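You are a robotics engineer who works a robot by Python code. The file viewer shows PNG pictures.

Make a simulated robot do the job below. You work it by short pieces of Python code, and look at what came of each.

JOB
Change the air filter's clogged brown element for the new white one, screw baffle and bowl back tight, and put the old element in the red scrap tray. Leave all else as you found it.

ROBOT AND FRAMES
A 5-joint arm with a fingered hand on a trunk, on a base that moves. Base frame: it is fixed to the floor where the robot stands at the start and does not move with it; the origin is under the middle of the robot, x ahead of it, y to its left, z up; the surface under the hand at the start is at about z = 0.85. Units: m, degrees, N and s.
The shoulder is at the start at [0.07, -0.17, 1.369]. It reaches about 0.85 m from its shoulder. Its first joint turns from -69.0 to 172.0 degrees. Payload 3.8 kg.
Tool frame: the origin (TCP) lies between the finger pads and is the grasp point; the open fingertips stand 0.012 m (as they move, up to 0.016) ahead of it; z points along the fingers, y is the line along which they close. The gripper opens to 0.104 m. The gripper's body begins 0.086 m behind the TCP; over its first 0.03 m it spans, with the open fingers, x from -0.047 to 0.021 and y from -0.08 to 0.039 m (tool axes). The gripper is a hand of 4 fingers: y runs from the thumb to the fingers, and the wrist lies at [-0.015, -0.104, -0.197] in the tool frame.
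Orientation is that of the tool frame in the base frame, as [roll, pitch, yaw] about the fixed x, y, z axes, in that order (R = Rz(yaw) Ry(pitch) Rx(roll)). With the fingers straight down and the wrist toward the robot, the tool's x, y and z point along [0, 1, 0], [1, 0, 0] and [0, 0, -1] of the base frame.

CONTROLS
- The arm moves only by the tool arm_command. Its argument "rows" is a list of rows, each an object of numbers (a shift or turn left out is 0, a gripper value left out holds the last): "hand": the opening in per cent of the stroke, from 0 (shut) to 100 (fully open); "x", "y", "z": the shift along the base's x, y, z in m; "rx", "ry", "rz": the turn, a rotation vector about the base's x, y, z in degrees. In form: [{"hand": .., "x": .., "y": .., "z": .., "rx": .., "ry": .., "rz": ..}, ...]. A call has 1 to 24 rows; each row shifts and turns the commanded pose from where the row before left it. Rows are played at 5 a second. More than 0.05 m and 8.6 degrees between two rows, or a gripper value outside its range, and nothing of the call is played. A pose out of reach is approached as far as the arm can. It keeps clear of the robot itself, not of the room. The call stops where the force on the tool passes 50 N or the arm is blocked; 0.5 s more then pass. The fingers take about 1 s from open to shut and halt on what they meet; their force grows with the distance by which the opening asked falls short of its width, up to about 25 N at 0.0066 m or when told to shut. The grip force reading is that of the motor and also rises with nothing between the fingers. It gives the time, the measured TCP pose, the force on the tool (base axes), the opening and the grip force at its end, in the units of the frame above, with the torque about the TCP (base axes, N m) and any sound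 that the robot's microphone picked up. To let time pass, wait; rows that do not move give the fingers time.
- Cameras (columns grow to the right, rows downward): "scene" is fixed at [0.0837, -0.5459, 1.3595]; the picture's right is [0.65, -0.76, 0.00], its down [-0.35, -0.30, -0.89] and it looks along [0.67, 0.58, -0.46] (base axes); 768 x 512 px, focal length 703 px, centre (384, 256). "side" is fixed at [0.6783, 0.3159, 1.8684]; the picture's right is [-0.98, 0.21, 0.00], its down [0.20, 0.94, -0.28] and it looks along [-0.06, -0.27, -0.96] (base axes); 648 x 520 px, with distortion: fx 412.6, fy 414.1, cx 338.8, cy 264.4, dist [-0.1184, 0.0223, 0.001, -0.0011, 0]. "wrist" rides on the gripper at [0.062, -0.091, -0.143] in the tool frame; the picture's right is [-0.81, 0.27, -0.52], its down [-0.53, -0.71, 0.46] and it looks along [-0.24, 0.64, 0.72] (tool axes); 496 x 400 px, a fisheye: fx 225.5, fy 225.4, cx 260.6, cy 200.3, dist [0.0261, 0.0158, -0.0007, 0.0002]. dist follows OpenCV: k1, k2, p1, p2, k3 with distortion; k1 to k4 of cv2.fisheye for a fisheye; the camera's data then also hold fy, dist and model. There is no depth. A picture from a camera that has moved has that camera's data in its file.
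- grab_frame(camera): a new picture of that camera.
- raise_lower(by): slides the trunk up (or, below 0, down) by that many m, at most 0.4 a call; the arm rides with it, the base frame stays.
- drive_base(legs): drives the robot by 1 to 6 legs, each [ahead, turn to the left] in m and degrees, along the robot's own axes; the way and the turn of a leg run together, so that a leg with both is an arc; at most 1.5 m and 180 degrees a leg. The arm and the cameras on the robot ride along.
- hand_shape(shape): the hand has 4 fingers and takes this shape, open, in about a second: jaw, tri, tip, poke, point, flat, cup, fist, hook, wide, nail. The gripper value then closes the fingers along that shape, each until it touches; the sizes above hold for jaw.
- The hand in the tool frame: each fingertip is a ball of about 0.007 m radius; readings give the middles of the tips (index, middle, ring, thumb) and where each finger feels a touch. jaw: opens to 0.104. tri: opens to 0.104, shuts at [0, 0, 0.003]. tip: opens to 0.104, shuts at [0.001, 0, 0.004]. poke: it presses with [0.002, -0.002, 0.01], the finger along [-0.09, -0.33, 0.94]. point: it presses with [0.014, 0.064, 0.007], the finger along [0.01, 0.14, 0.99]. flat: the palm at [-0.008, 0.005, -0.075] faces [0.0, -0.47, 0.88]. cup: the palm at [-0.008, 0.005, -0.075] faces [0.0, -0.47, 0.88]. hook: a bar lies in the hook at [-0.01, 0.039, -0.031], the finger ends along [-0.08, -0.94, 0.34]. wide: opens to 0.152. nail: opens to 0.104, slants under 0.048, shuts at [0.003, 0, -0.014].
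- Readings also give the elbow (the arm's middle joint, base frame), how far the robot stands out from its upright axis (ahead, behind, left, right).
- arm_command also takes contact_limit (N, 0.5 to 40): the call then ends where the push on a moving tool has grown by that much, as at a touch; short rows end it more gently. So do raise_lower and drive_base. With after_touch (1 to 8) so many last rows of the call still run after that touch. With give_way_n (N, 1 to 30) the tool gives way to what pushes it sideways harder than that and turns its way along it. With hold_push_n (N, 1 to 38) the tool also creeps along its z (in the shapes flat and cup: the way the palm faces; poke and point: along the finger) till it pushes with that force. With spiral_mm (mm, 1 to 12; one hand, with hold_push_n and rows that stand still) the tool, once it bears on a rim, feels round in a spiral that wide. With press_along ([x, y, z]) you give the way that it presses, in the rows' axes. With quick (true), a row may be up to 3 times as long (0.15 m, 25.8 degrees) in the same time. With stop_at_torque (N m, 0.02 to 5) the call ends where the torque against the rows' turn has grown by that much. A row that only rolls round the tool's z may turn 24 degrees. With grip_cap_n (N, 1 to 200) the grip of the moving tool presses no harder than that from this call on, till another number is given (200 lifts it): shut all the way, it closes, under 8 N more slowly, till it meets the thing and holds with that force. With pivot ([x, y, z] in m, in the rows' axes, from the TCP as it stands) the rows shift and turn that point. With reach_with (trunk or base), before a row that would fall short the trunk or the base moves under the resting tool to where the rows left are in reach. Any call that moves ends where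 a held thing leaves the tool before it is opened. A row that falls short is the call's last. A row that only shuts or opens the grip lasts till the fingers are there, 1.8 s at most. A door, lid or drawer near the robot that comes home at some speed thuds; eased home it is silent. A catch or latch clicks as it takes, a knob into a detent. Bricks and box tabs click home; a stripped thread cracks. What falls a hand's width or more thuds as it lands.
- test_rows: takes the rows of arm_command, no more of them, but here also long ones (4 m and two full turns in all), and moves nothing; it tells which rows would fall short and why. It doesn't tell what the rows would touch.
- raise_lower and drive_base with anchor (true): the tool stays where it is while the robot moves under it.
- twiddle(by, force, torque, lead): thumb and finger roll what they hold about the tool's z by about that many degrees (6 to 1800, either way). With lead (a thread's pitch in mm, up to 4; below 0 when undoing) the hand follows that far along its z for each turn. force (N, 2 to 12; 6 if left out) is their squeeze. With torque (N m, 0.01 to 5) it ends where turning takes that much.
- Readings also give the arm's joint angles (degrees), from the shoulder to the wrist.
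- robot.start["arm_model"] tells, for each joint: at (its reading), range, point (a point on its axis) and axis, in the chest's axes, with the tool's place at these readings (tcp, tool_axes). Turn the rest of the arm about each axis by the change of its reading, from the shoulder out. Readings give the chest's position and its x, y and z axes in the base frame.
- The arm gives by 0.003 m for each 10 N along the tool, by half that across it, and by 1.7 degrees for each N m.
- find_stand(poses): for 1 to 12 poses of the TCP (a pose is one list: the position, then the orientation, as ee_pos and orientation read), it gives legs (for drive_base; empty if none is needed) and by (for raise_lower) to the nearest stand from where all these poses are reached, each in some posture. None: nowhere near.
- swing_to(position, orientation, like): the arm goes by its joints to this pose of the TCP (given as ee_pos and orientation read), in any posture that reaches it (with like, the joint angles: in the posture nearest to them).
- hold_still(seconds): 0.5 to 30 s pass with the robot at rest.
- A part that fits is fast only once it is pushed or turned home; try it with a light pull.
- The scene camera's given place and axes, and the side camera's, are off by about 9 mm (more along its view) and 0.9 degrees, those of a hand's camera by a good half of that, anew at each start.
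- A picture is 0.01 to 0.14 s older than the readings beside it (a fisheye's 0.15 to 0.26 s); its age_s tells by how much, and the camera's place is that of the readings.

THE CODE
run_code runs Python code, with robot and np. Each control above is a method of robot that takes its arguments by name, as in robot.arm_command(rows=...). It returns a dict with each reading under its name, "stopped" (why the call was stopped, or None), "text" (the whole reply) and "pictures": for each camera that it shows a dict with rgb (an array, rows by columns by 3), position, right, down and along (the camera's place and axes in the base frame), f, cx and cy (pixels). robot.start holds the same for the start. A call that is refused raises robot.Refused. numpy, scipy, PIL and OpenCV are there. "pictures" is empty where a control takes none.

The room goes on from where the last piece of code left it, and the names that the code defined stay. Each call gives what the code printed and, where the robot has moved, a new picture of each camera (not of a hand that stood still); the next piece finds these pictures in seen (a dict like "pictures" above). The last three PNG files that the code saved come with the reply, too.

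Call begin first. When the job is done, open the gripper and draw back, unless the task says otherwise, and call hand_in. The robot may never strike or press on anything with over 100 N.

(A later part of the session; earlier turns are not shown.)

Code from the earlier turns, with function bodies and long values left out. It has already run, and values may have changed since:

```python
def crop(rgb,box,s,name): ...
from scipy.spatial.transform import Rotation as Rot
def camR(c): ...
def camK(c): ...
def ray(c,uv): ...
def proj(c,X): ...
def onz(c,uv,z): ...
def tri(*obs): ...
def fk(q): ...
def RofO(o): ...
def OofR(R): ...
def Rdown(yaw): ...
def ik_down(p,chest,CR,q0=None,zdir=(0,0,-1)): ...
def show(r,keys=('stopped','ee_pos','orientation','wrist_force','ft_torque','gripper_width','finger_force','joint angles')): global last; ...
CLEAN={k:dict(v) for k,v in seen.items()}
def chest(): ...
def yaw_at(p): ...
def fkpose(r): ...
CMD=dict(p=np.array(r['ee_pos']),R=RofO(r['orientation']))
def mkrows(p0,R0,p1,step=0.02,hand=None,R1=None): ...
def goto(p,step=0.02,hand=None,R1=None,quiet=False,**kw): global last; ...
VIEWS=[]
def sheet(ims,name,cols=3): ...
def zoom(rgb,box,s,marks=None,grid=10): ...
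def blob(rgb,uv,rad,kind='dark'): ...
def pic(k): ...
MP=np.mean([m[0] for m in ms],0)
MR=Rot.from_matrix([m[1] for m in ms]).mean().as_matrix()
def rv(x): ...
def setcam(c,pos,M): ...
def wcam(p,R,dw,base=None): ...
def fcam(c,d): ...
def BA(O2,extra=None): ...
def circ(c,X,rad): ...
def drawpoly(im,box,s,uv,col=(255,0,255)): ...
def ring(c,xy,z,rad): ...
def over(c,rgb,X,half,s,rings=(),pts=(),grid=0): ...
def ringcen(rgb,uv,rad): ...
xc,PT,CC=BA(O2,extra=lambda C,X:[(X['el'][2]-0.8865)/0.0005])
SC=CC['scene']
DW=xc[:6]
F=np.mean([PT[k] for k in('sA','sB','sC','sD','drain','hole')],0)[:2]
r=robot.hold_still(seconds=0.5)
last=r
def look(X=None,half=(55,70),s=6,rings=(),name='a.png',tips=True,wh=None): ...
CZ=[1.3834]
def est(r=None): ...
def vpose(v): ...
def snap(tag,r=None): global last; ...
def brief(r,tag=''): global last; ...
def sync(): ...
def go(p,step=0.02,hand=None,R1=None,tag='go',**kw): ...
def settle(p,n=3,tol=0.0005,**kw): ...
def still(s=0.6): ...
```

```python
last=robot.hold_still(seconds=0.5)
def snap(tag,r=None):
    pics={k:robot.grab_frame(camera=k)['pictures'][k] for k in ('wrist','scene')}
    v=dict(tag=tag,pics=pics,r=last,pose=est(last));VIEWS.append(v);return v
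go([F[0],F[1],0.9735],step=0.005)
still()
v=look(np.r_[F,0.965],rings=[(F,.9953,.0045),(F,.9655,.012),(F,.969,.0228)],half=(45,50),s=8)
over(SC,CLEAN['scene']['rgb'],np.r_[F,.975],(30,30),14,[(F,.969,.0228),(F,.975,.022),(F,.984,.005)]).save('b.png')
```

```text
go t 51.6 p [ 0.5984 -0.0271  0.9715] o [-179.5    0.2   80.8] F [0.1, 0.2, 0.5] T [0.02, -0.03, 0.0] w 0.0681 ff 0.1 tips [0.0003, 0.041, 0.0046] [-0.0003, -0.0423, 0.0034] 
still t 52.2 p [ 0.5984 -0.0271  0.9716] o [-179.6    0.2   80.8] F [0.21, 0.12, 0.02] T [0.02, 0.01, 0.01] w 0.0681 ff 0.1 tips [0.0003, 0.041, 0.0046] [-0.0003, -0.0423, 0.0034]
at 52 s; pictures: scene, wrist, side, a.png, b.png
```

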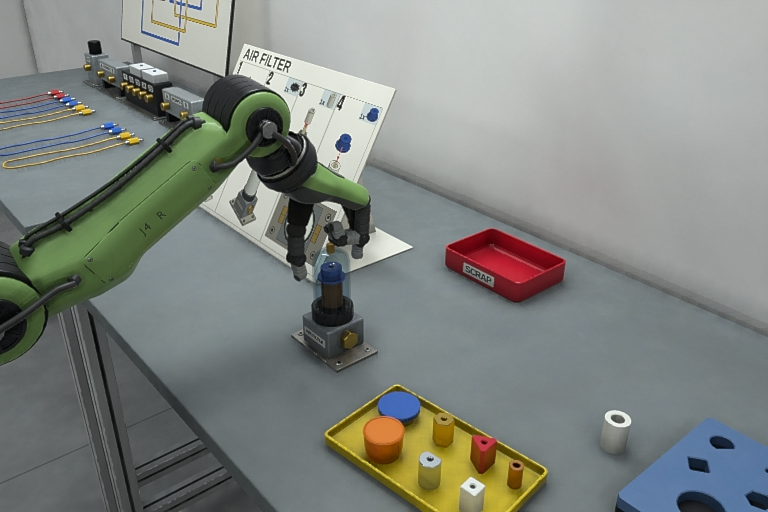

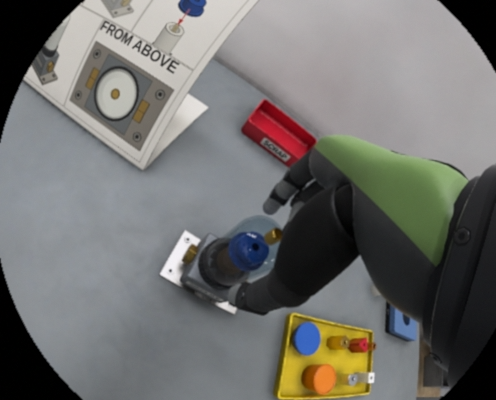

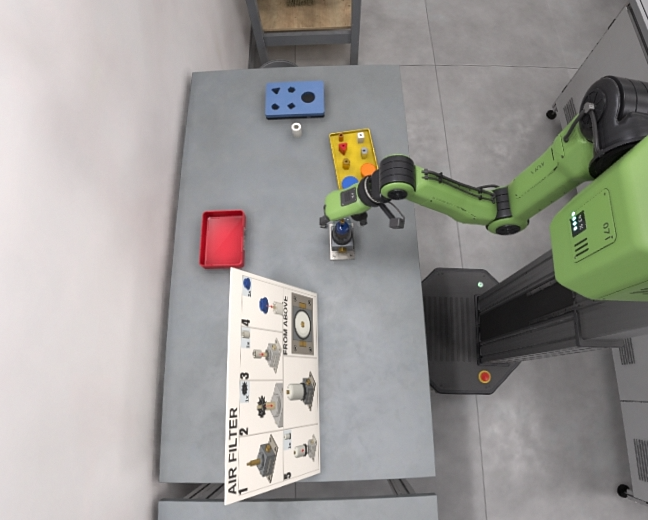

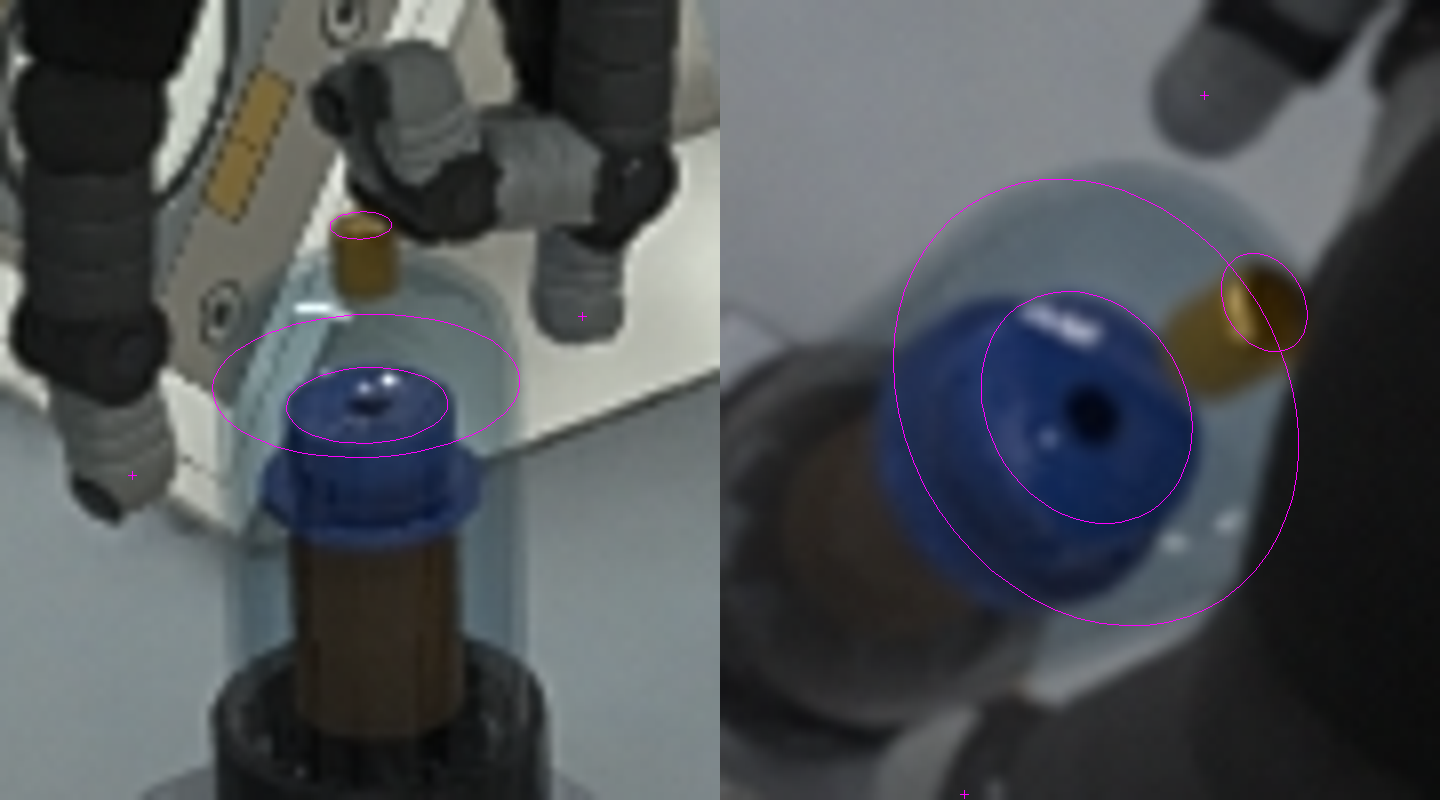

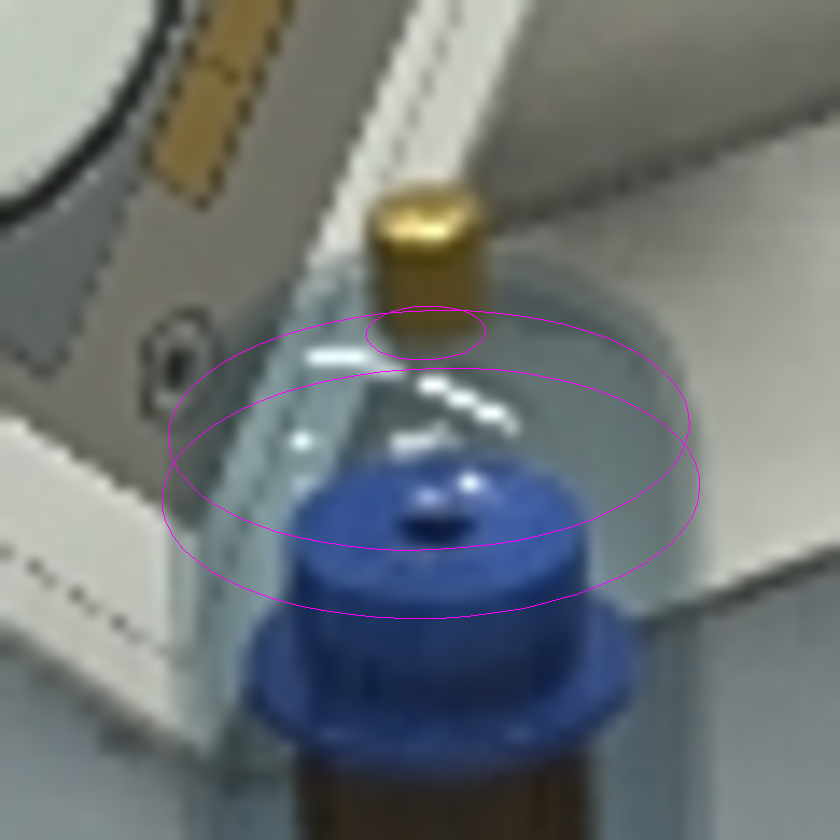

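```python
settle([F[0],F[1],0.973])
def grip(h,n=3,tag='grip',**kw):
    return brief(robot.arm_command(rows=[dict(hand=h)]+[dict()]*n,**kw),tag)
grip(52)
grip(0,grip_cap_n=5)
still(1.0)
v=look(np.r_[F,0.965],half=(45,50),s=8)
```

```text
settle t 52.6 p [ 0.599  -0.0275  0.9738] o [179.6   0.2  80.7] F [-0.2, 0.2, -0.4] T [0.01, 0.05, -0.01] w 0.0681 ff 0.0 tips [0.0003, 0.041, 0.0046] [-0.0003, -0.0423, 0.0034] 
 settle t 53.2 p [ 0.598  -0.0257  0.973 ] o [-179.9   -0.    80.6] F [-0.2, -0.1, 0.6] T [-0.01, 0.01, -0.01] w 0.0681 ff 0.1 tips [0.0003, 0.041, 0.0046] [-0.0003, -0.0423, 0.0034] 
 settle t 53.8 p [ 0.5988 -0.0267  0.9727] o [-179.9    0.    80.6] F [0.2, -0.7, 0.5] T [-0.04, 0.04, 0.02] w 0.0681 ff 0.1 tips [0.0003, 0.041, 0.0046] [-0.0003, -0.0423, 0.0034] 
grip t 55.3 p [ 0.5983 -0.0266  0.9723] o [-179.9    0.1   80.6] F [-0.01, -0.07, 0.17] T [-0.03, -0.04, 0.03] w 0.0537 ff 0.1 tips [0.0001, 0.0336, 0.0039] [0.0006, -0.0357, 0.0029] 
grip t 57.0 p [ 0.5992 -0.0268  0.9728] o [180.    0.1  80.6] F [0.98, -0.34, 0.14] T [0.01, -0.02, -0.01] w 0.0398 ff 5.1 tips [0.0, 0.0277, 0.004] [0.0005, -0.0281, 0.0028] 
     >> touch: [[-0.0001, 0.023, 0.0036], -, -, [-0.0008, -0.0219, 0.003]]
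still t 58.0 p [ 0.5992 -0.0268  0.9728] o [-180.     0.1   80.6] F [1.31, -0.14, 0.06] T [0.0, -0.01, 0.02] w 0.0398 ff 5.1 tips [0.0, 0.0277, 0.004] [0.0005, -0.0281, 0.0028] 
     >> touch: [[0.0004, 0.0227, 0.0037], -, -, [0.0004, -0.022, 0.0036]]
at 58 s; pictures: scene, wrist, side, a.png
```

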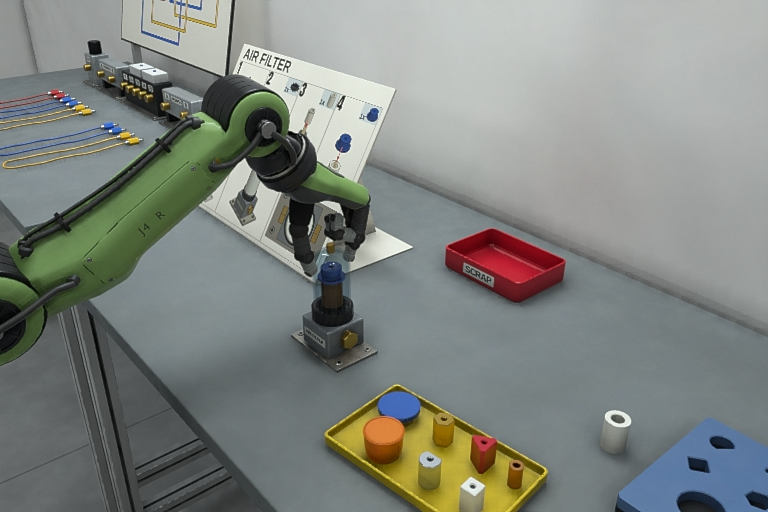

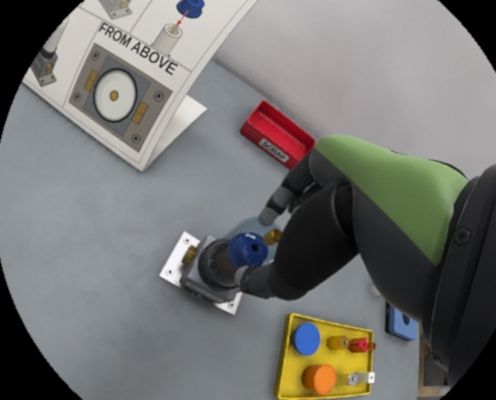

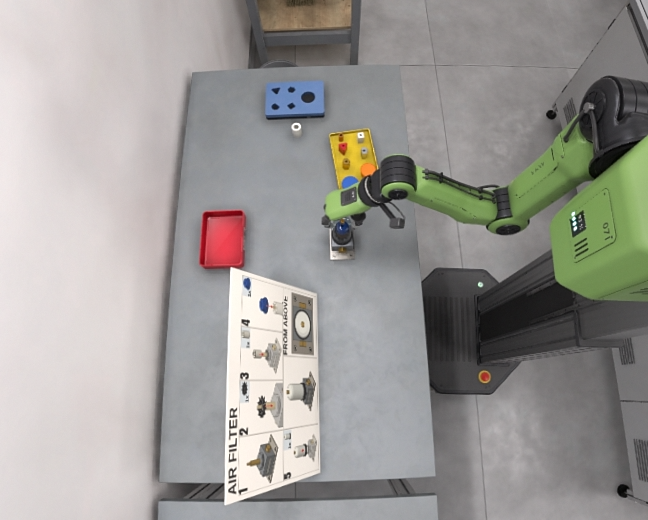

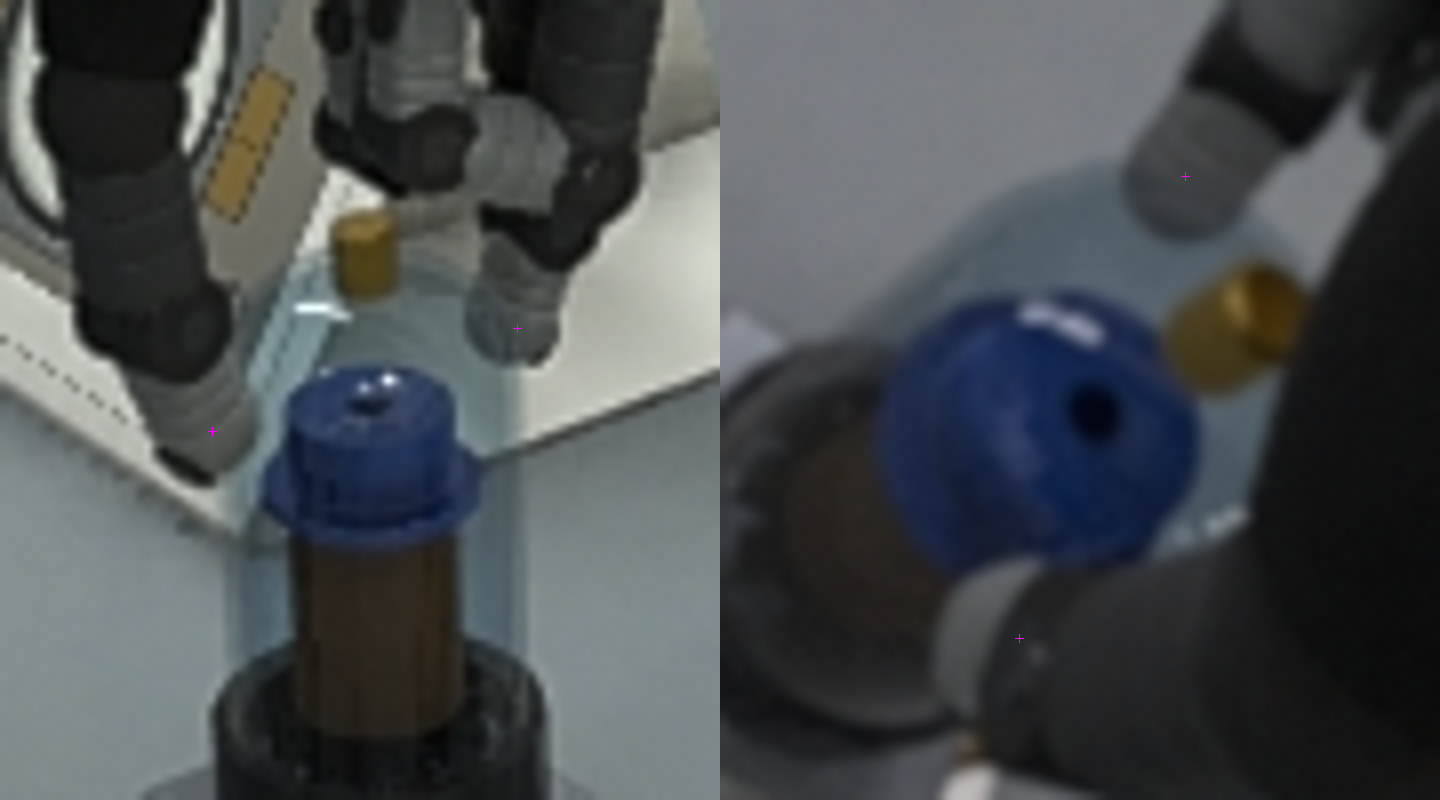

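```python
v0=v
r=robot.twiddle(by=-30,force=9,torque=0.08);print(r['text']);last=r
v=look(np.r_[F,0.94],half=(45,60),s=7)
```

```text
clock: 61.0
ee_pos: [0.5984, -0.0261, 0.9724]
orientation: [-179.9, 0.1, 80.5]
wrist_force: [0.1, 0.5, -0.8]
ft_torque: [-0.02, 0.01, -0.02]
gripper_width: 0.0483
finger_force: 0.1
shape: tip
fingertips: [[0.0061, 0.0327, 0.004], [-0.0087, -0.0022, -0.0486], [-0.0249, -0.0061, -0.0569], [-0.0074, -0.0324, 0.0041]]
joint angles: [5.2, -3.0, 0.0, 116.1, 0.0, -84.5, -5.1]
elbow: [0.2437, 0.0412, 1.0509]
trunk travel left (down, up): [-0.836, 0.104]
robot x, y, heading: [0.1518, 0.2197, -13.8]
stands out: [0.544, 0.272, 0.309, 0.309]
chest position: [0.1551, 0.2194, 1.3834]
chest axes: [[0.9712, -0.2382, -0.0001], [0.2382, 0.9712, 0.0003], [0.0, -0.0004, 1.0]]
fingers rolled: -12.0
strokes: 1
stopped: the twist at the wrist rose to the torque asked for
at 61 s; pictures: scene, wrist, side, a.png
```

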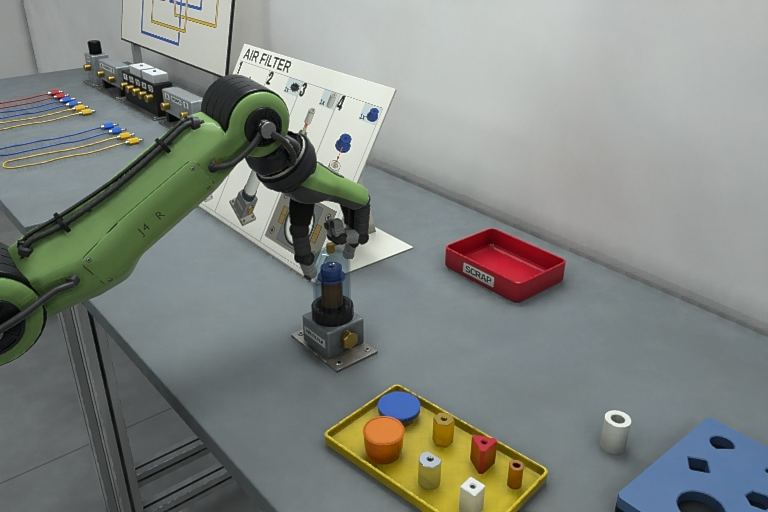

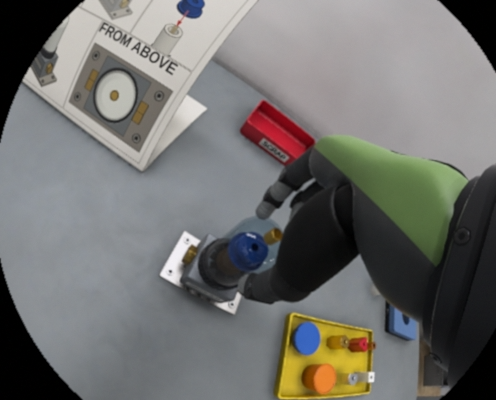

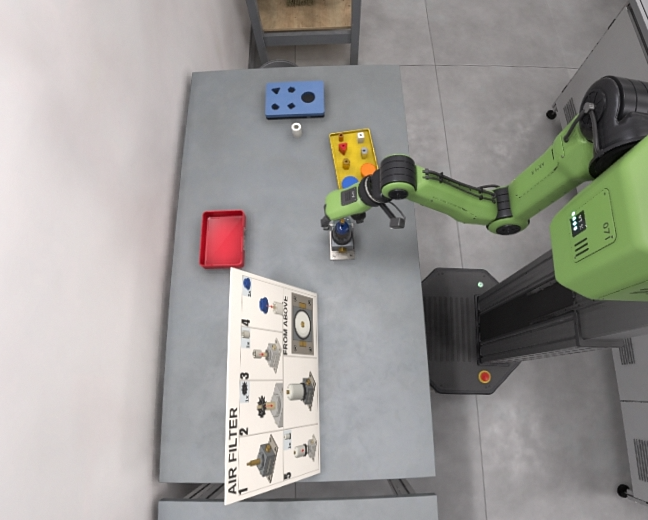

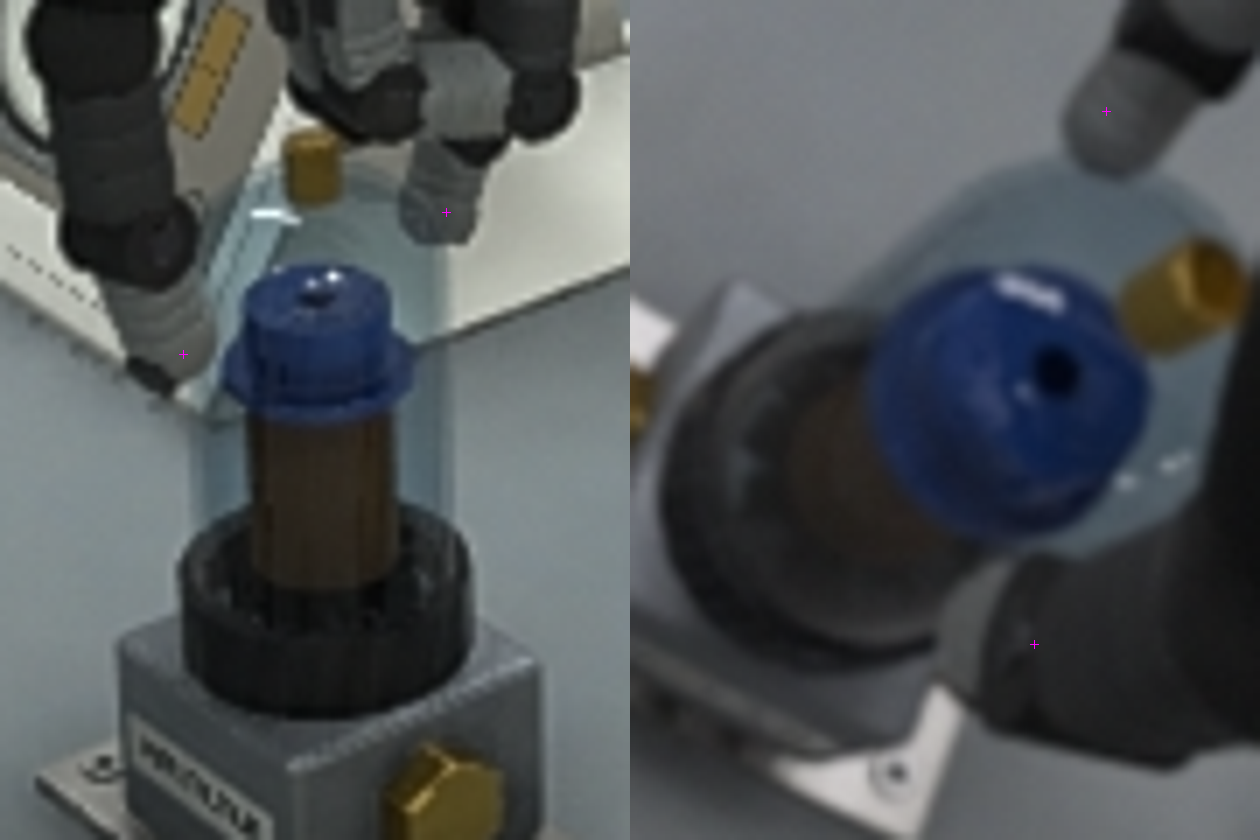

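```python
grip(52,grip_cap_n=200)
for tq in (0.13,0.19,0.26):
    r=brief(robot.twiddle(by=-40,force=12,torque=tq),f'tq {tq}')
    if 'rose to the torque' not in r['text']: break
v=look(np.r_[F,0.94],half=(45,60),s=7)
```

```text
grip t 62.2 p [ 0.5988 -0.0267  0.9727] o [-179.9    0.    80.6] F [0.11, 0.04, -0.17] T [0.0, 0.01, 0.03] w 0.0538 ff 0.0 tips [0.0005, 0.0333, 0.0043] [0.0004, -0.0343, 0.0034] 
tq 0.13 t 67.2 p [ 0.5986 -0.0267  0.9724] o [-179.9    0.1   80.6] F [1.08, 0.18, 0.1] T [0.01, -0.01, -0.01] w 0.0432 ff 0.0 tips [0.0077, 0.03, 0.0038] [-0.0086, -0.0302, 0.0034] STOP the twist at the wrist rose to the torque asked for
     >> fingers rolled: -14.0
     >> strokes: 1
     >> stopped: the twist at the wrist rose to the torque asked for
tq 0.19 t 74.3 p [ 0.5983 -0.0267  0.9727] o [-179.9    0.1   80.6] F [-0.7, -0.3, -0.03] T [-0.02, -0.03, 0.05] w 0.0491 ff 0.0 tips [0.0007, 0.0329, 0.0043] [-0.0017, -0.03, 0.0026] 
     >> fingers rolled: -42.0
     >> strokes: 2
at 74 s; pictures: scene, wrist, side, a.png
```

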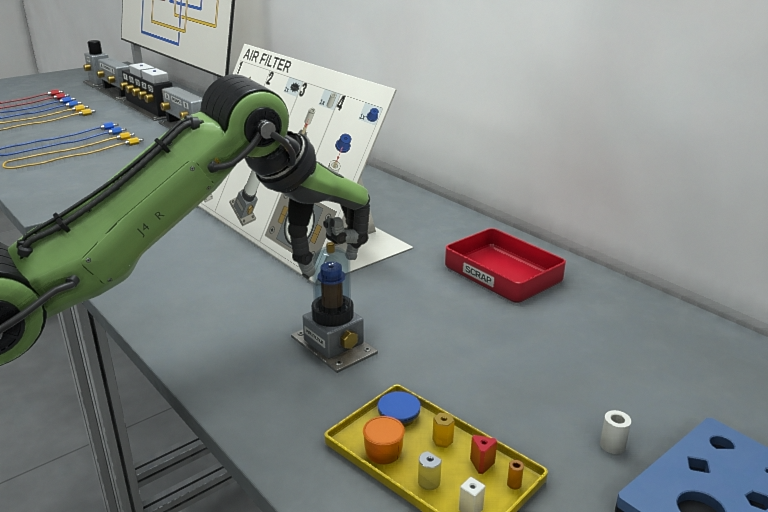

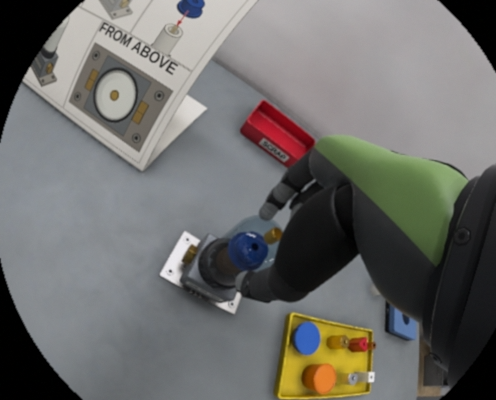

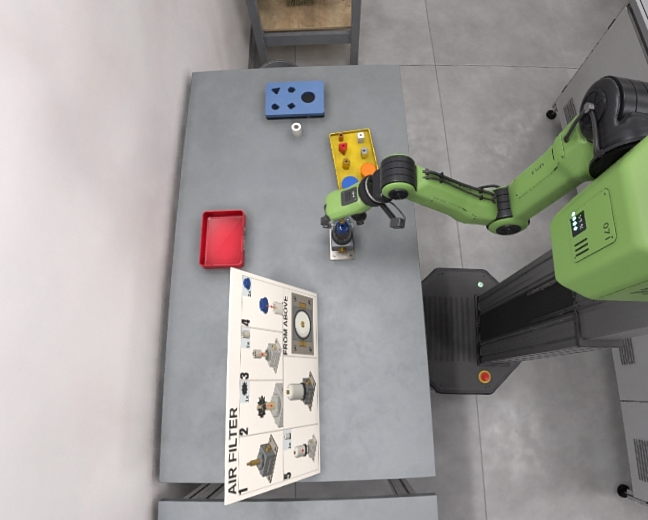

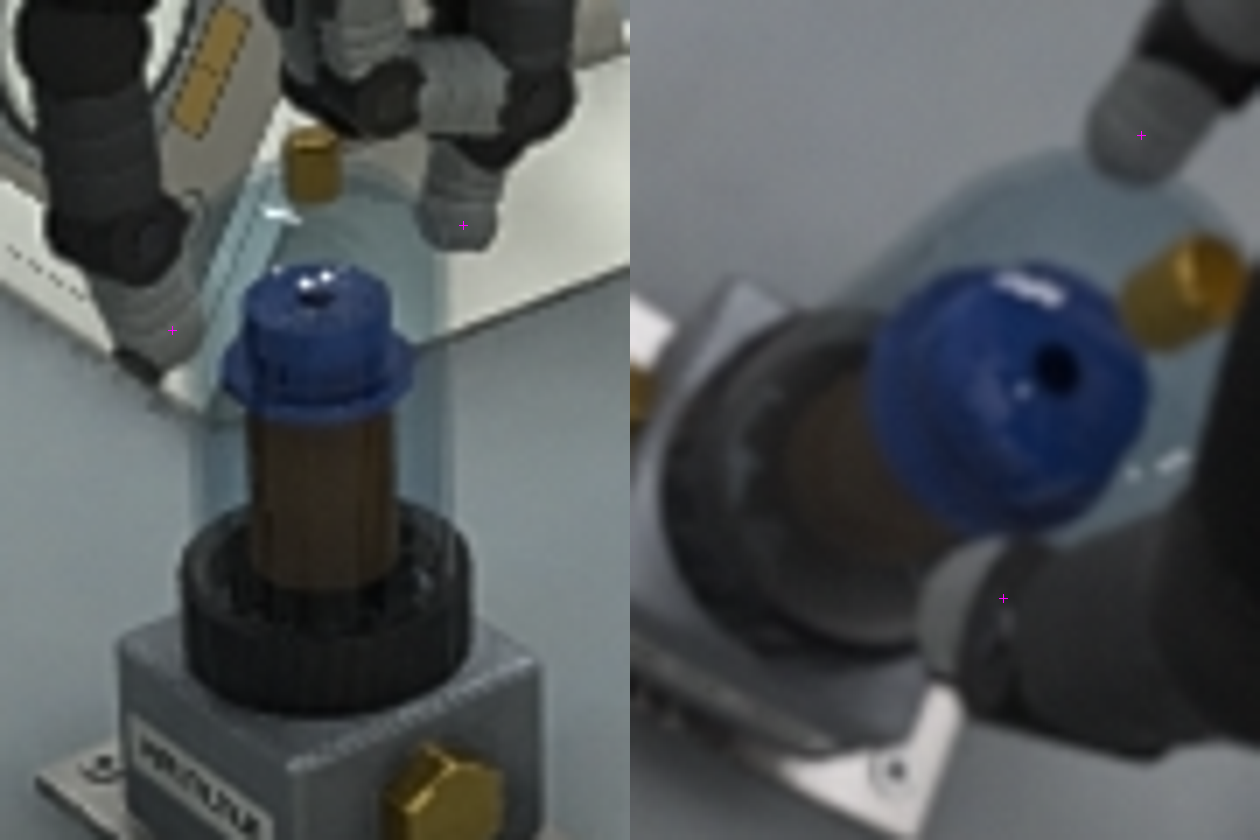

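```python
def nubz(rgb,z0):
    # brass nub centroid in the scene picture -> height on the filter axis
    u=proj(SC,np.r_[F,z0]);a=np.asarray(rgb).astype(float);x0,y0=int(u[0])-7,int(u[1])-8
    sub=a[y0:y0+26,x0:x0+15];w=np.clip((sub[...,0]-sub[...,2])/(sub.sum(2)+30)-0.08,0,0.1)
    Y,X=np.mgrid[y0:y0+26,x0:x0+15];return np.array([(w*X).sum()/w.sum(),(w*Y).sum()/w.sum()])
n0=nubz(CLEAN['scene']['rgb'],.9953);ppm=(proj(SC,np.r_[F,.99])-proj(SC,np.r_[F,.991]))[1];print(n0,ppm)
def rise(v): 
    n=nubz(v['pics']['scene']['rgb'],.9953+.003);return ((n0-n)[1]/ppm).round(2),(n-n0)[0].round(2)
print(rise(v0),rise(v))
r=brief(robot.twiddle(by=-180,force=7,lead=-2.5),'undo')
v=look(np.r_[F,0.94],half=(45,60),s=7);print(rise(v))
```

```text
[330.3036 247.2529] 0.7612137586075107
(np.float64(-0.08), np.float64(0.01)) (np.float64(0.68), np.float64(0.18))
undo t 77.1 p [ 0.5989 -0.0261  0.9734] o [180.    0.   80.6] F [0.5, -0.53, 0.27] T [0.0, -0.01, 0.02] w 0.0393 ff 6.8 tips [-0.0003, 0.0274, 0.0035] [0.0002, -0.0269, 0.0037] STOP the wrist has no room to roll
     >> touch: [[-0.0016, 0.0248, 0.0042], -, -, [0.0008, -0.0217, 0.003]]
     >> fingers rolled: 0.0
     >> strokes: 0
     >> stopped: the wrist has no room to roll
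(np.float64(0.19), np.float64(-0.02))
at 77 s; pictures: scene, wrist, side, a.png
```

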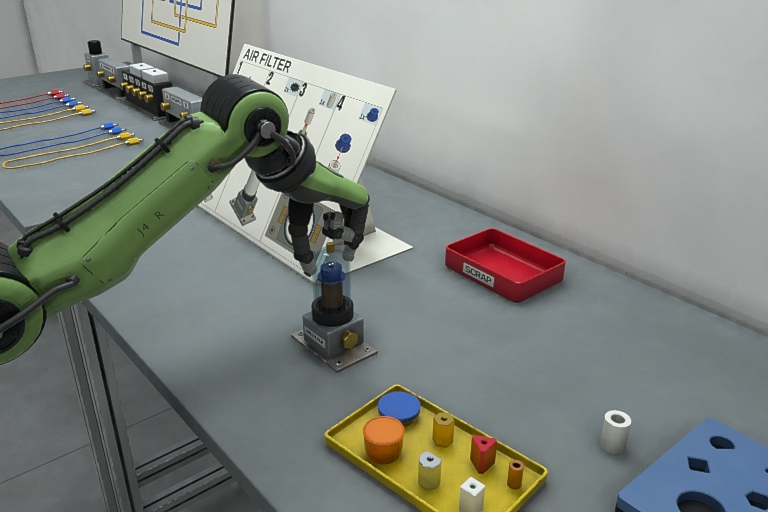

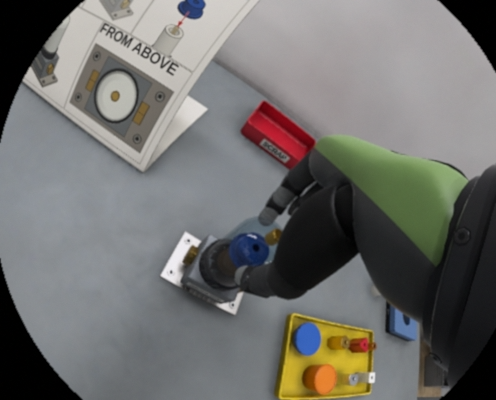

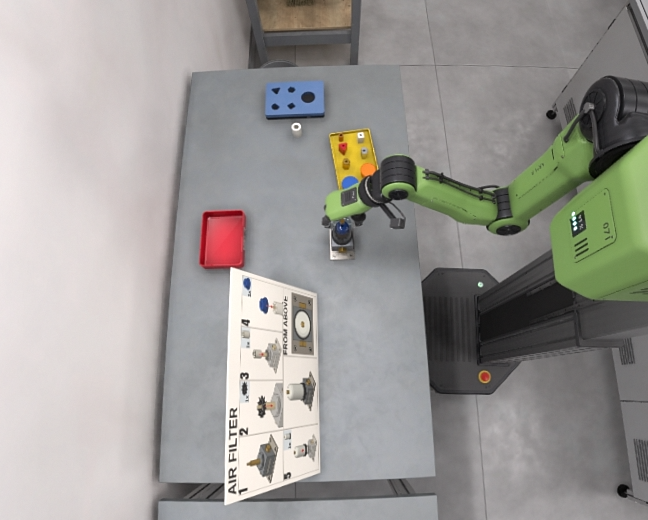

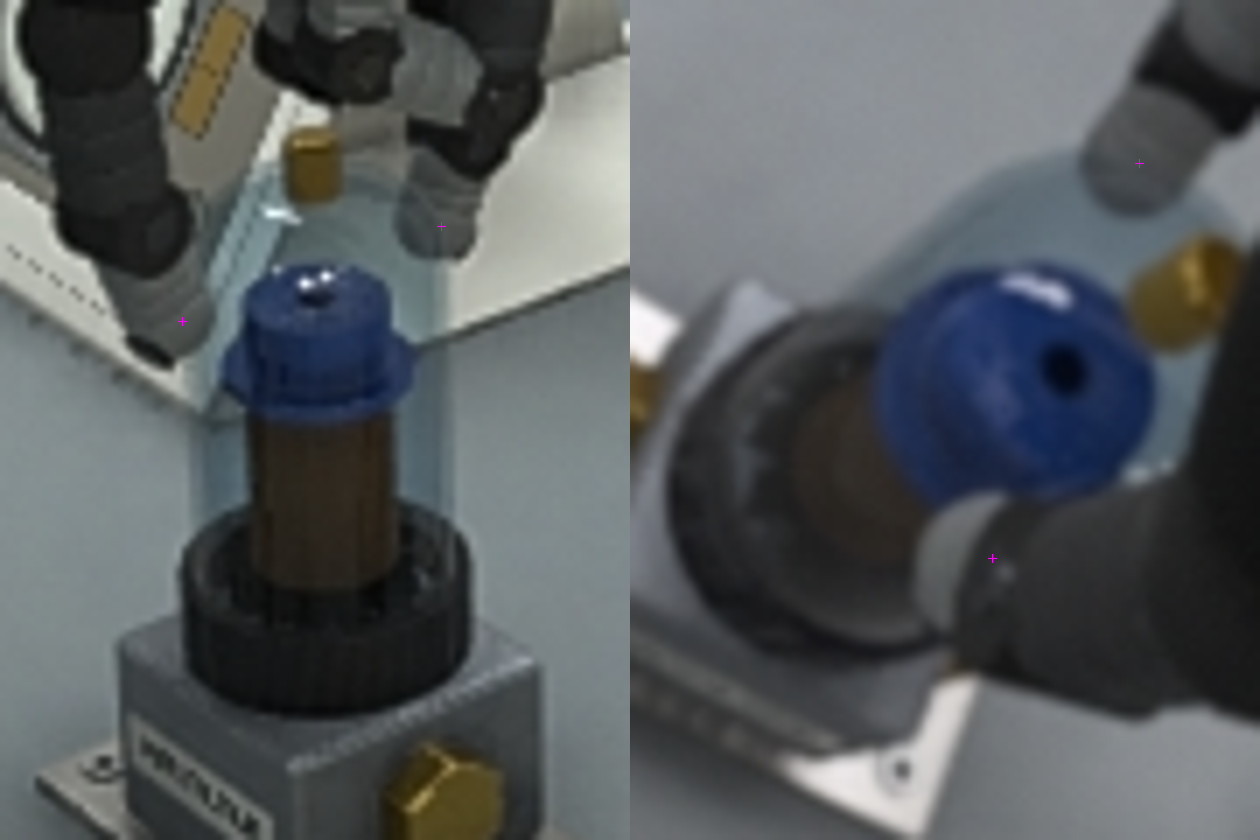

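```python
TOT=42
r=brief(robot.twiddle(by=-180,force=7),'undo')
v=look(np.r_[F,0.94],half=(45,60),s=7);print(rise(v))
```

```text
undo t 89.9 p [ 0.5988 -0.0261  0.9729] o [-179.9    0.    80.6] F [0.3, 0.0, -1.2] T [-0.03, -0.02, 0.03] w 0.0505 ff 0.2 tips [-0.0006, 0.0326, 0.0047] [-0.0009, -0.0321, 0.0027] 
     >> fingers rolled: -178.0
     >> strokes: 6
(np.float64(1.68), np.float64(0.17))
at 90 s; pictures: scene, wrist, side, a.png
```

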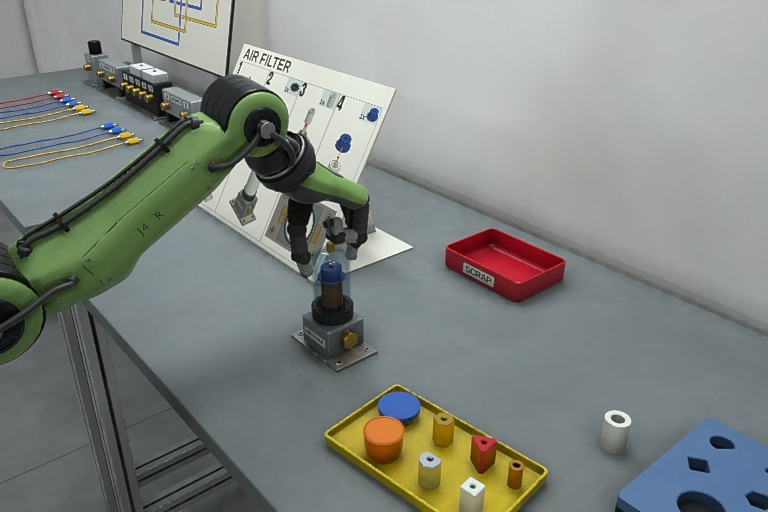

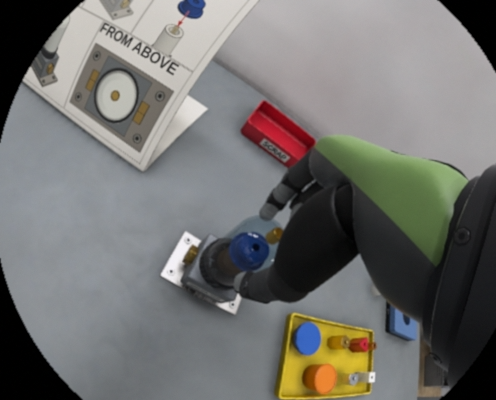

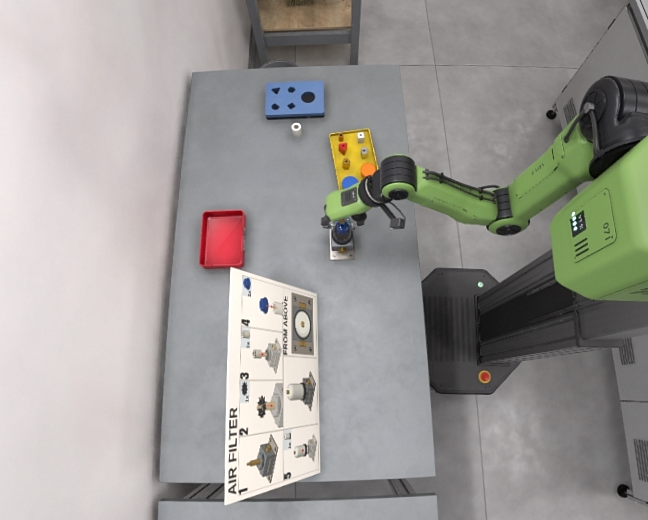

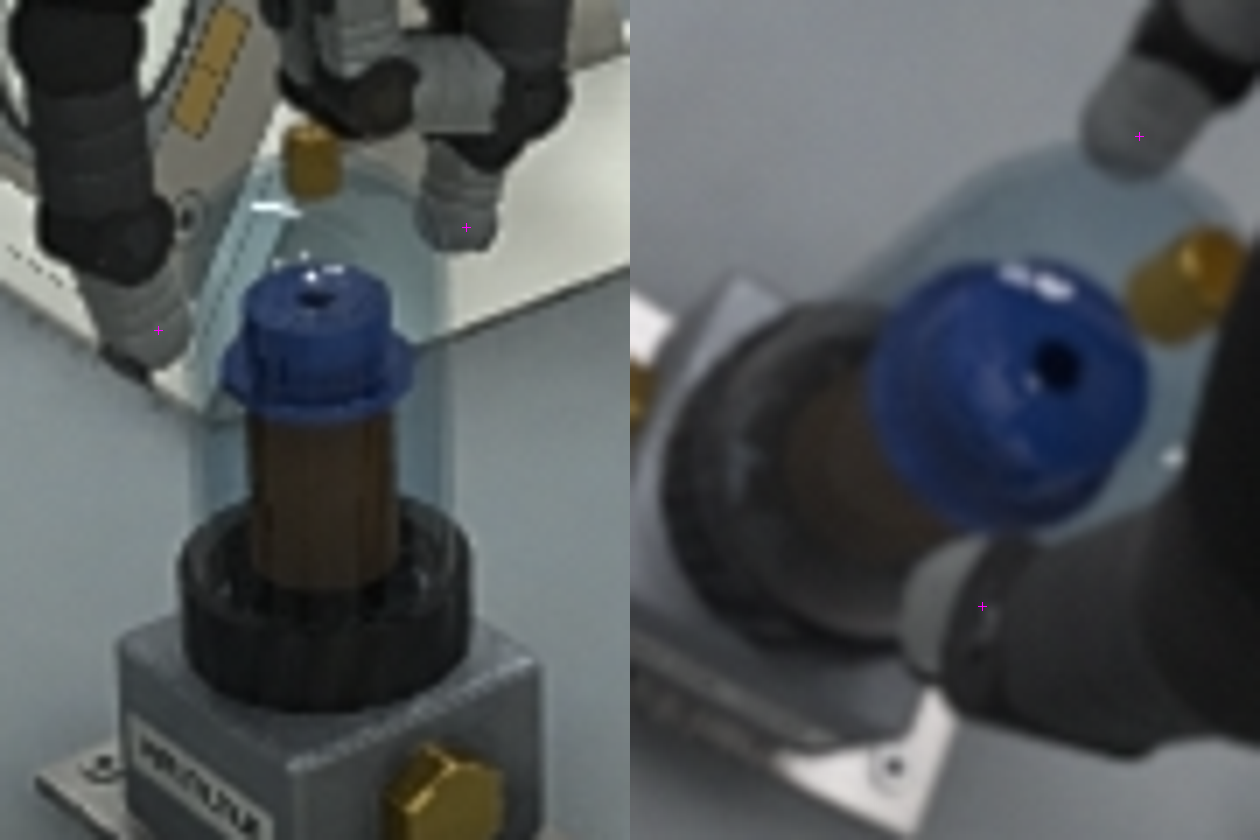

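```python
TOT=220
FC=np.array([0.5992,-0.0268])
def pulltest(dz=0.004,cap=7,lim=3):
    grip(0,n=2,grip_cap_n=cap,tag='  shut');p0=est()[0]
    r=brief(robot.arm_command(rows=[dict(z=dz/4)]*4+[{},{},{}],contact_limit=lim),'  pull')
    return r,est()[0][2]-p0[2]
for i in range(2):
    go(np.r_[FC,0.973+0.0025*TOT/360+0.0005],tag='up')
    r=brief(robot.twiddle(by=-180,force=7),'undo');TOT-=r['fingers rolled']
    v=look(np.r_[F,0.94],half=(45,60),s=7);print(TOT,rise(v))
r,dz=pulltest();print(dz)
v=look(np.r_[F,0.94],half=(45,60),s=7);print(TOT,rise(v))
```

```text
up t 90.6 p [ 0.5989 -0.0262  0.975 ] o [-179.9   -0.    80.6] F [0.6, -0.9, 0.2] T [0.02, -0.01, 0.04] w 0.05 ff 0.0 tips [-0.0006, 0.0322, 0.0053] [-0.0003, -0.0329, 0.0029] 
undo t 105.5 p [ 0.5991 -0.0263  0.9747] o [-179.9   -0.    80.6] F [1.16, 0.29, 0.04] T [-0.05, 0.0, -0.01] w 0.0495 ff 0.0 tips [0.0005, 0.0324, 0.0035] [0.0009, -0.0323, 0.0034] 
     >> fingers rolled: -178.0
     >> strokes: 6
398.0 (np.float64(2.73), np.float64(0.15))
up t 106.2 p [ 0.5994 -0.0265  0.9766] o [180.   -0.   80.6] F [-0.2, -0.1, 0.6] T [0.02, -0.01, 0.0] w 0.0499 ff 0.1 tips [0.0, 0.0319, 0.0035] [0.0002, -0.0332, 0.0044] 
undo t 123.4 p [ 0.5996 -0.0265  0.9762] o [-180.    -0.    80.6] F [0.43, 0.1, 0.09] T [-0.01, 0.0, -0.02] w 0.0483 ff 0.0 tips [-0.0009, 0.0315, 0.0038] [0.0004, -0.0322, 0.0031] 
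     >> fingers rolled: -179.0
     >> strokes: 7
577.0 (np.float64(3.11), np.float64(-0.12))
  shut t 125.0 p [ 0.5994 -0.0263  0.9758] o [180.   -0.   80.6] F [0.2, 0.36, -0.15] T [0.0, -0.03, 0.0] w 0.0411 ff 7.1 tips [0.0, 0.0285, 0.0046] [0.0, -0.0279, 0.0024] 
     >> touch: [[-0.0008, 0.0235, 0.0038], -, -, [-0.0008, -0.0222, 0.0031]]
  pull t 126.2 p [ 0.5995 -0.0265  0.9762] o [180.   -0.1  80.6] F [-1.2, 1.4, 0.1] T [0.0, -0.05, 0.01] w 0.0405 ff 6.9 tips [0.0, 0.0285, 0.0046] [0.0, -0.0279, 0.0024] STOP stopped in row 3: the force on the tool changed by as much as was asked; the commanded pose now lies on the row's line, as far along as the tool got
     >> touch: [[-0.0008, 0.0224, 0.0042], -, -, [-0.0012, -0.022, 0.0029]]
0.00044159642679764133
577.0 (np.float64(3.15), np.float64(-0.08))
at 126 s; pictures: scene, wrist, side, a.png
```

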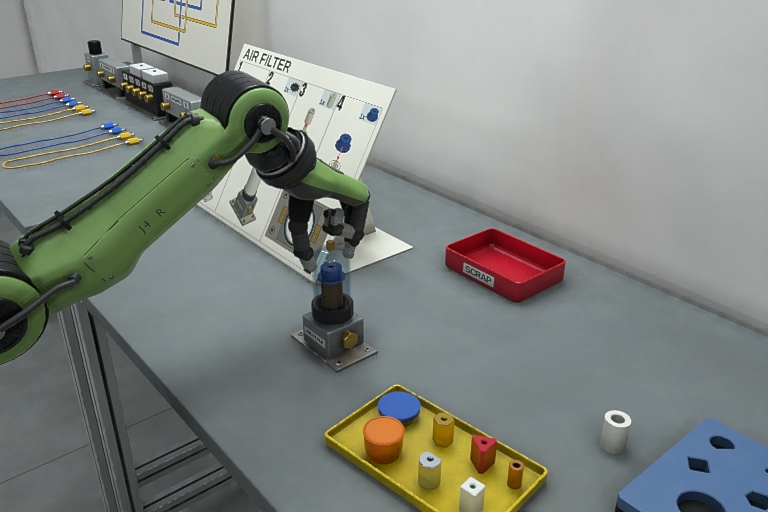

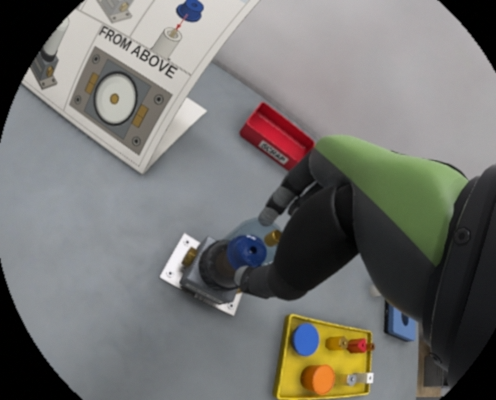

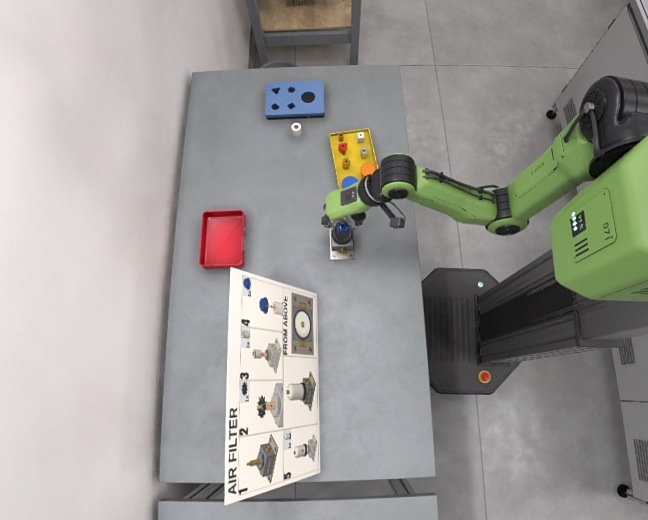

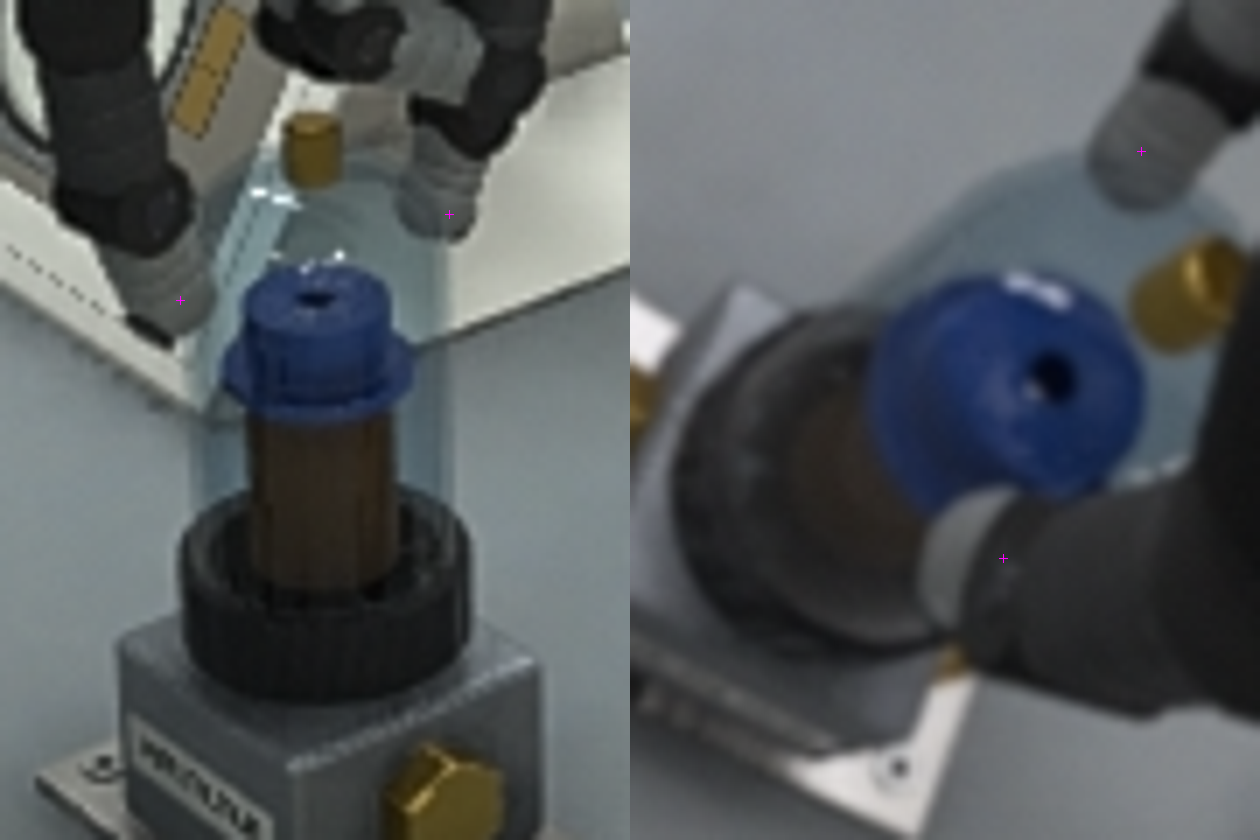

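```python
for i in range(4):
    grip(50,n=1,tag='  open')
    go(np.r_[FC,0.973+0.002*TOT/360+0.0005],tag='up')
    r=brief(robot.twiddle(by=-120,force=6),'undo');TOT-=r['fingers rolled']
    v=snap('x');VIEWS.pop();print(TOT,rise(v))
    r,dz=pulltest();print(dz)
    if not r['stopped']: break
v=look(np.r_[F,0.94],half=(45,60),s=7);print(TOT,rise(v))
```

```text
open t 127.5 p [ 0.5992 -0.0266  0.9762] o [-179.9   -0.    80.6] F [0.1, 0.03, -0.49] T [0.0, 0.0, -0.03] w 0.0515 ff 0.0 tips [-0.0001, 0.0336, 0.0045] [0.0001, -0.0341, 0.0033] 
up t 127.9 p [ 0.5989 -0.026   0.9776] o [-180.    -0.1   80.7] F [-0.4, 0.3, -0.3] T [-0.02, 0.01, -0.02] w 0.0515 ff 0.2 tips [-0.0001, 0.0336, 0.0045] [0.0001, -0.0341, 0.0033] 
undo t 141.0 p [ 0.5989 -0.026   0.9779] o [-180.    -0.1   80.7] F [1.09, 0.21, 0.06] T [-0.01, 0.01, -0.01] w 0.0487 ff 0.0 tips [-0.0006, 0.0324, 0.0038] [-0.0002, -0.0314, 0.0023] 
     >> fingers rolled: -118.0
     >> strokes: 5
695.0 (np.float64(3.68), np.float64(-0.11))
  shut t 142.6 p [ 0.5991 -0.0259  0.9775] o [-179.9   -0.1   80.6] F [0.78, 0.19, -0.09] T [0.0, -0.02, -0.01] w 0.0409 ff 7.3 tips [-0.001, 0.0274, 0.0046] [0.0, -0.0269, 0.0033] 
     >> touch: [[0.0003, 0.0241, 0.004], -, -, [0.0, -0.0217, 0.0029]]
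  pull t 143.8 p [ 0.5997 -0.026   0.9773] o [-179.9   -0.1   80.6] F [0.5, -0.1, -0.6] T [0.0, 0.03, -0.01] w 0.0407 ff 7.0 tips [0.0001, 0.0279, 0.0042] [-0.0008, -0.0281, 0.0034] STOP stopped in row 4: the force on the tool changed by as much as was asked; the commanded pose now lies on the row's line, as far along as the tool got
     >> touch: [[-0.0002, 0.023, 0.0039], -, -, [0.0007, -0.0221, 0.002]]
-0.00024377096734984338
  open t 145.3 p [ 0.5996 -0.026   0.9774] o [-179.9   -0.1   80.6] F [-0.05, 0.4, -0.04] T [-0.05, -0.01, -0.01] w 0.0509 ff 0.2 tips [0.0006, 0.033, 0.0035] [0.0002, -0.0336, 0.0028] 
up t 145.8 p [ 0.5988 -0.0266  0.9776] o [-179.9   -0.    80.6] F [-1.4, 0.8, -0.1] T [0.0, 0.01, 0.0] w 0.0512 ff 0.1 tips [0.0006, 0.033, 0.0035] [0.0002, -0.0336, 0.0028] 
undo t 157.0 p [ 0.5986 -0.0271  0.9775] o [-179.9    0.    80.6] F [1.07, -0.43, -0.02] T [0.02, 0.02, 0.02] w 0.0506 ff 0.1 tips [0.0011, 0.0328, 0.0034] [-0.0019, -0.0335, 0.0017] 
     >> fingers rolled: -118.0
     >> strokes: 4
813.0 (np.float64(4.17), np.float64(0.16))
  shut t 158.3 p [ 0.5986 -0.0271  0.9776] o [-179.9    0.    80.6] F [-0.1, 0.18, 0.14] T [0.03, -0.01, -0.04] w 0.0384 ff 6.6 tips [-0.0003, 0.0272, 0.0042] [0.0004, -0.0277, 0.0023] 
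     >> touch: [[0.0008, 0.0229, 0.0048], -, -, [-0.0003, -0.0217, 0.0031]]
  pull t 159.8 p [ 0.5987 -0.027   0.982 ] o [-179.9   -0.    80.6] F [-0.01, -0.34, -0.45] T [0.02, 0.0, 0.02] w 0.041 ff 6.9 tips [-0.0003, 0.0272, 0.0042] [0.0003, -0.0297, 0.002] 
     >> touch: [[0.0005, 0.0223, 0.0042], -, -, [-0.0005, -0.0229, 0.0012]]
0.0044690043488521125
813.0 (np.float64(8.7), np.float64(-1.61))
at 160 s; pictures: scene, wrist, side, a.png
```

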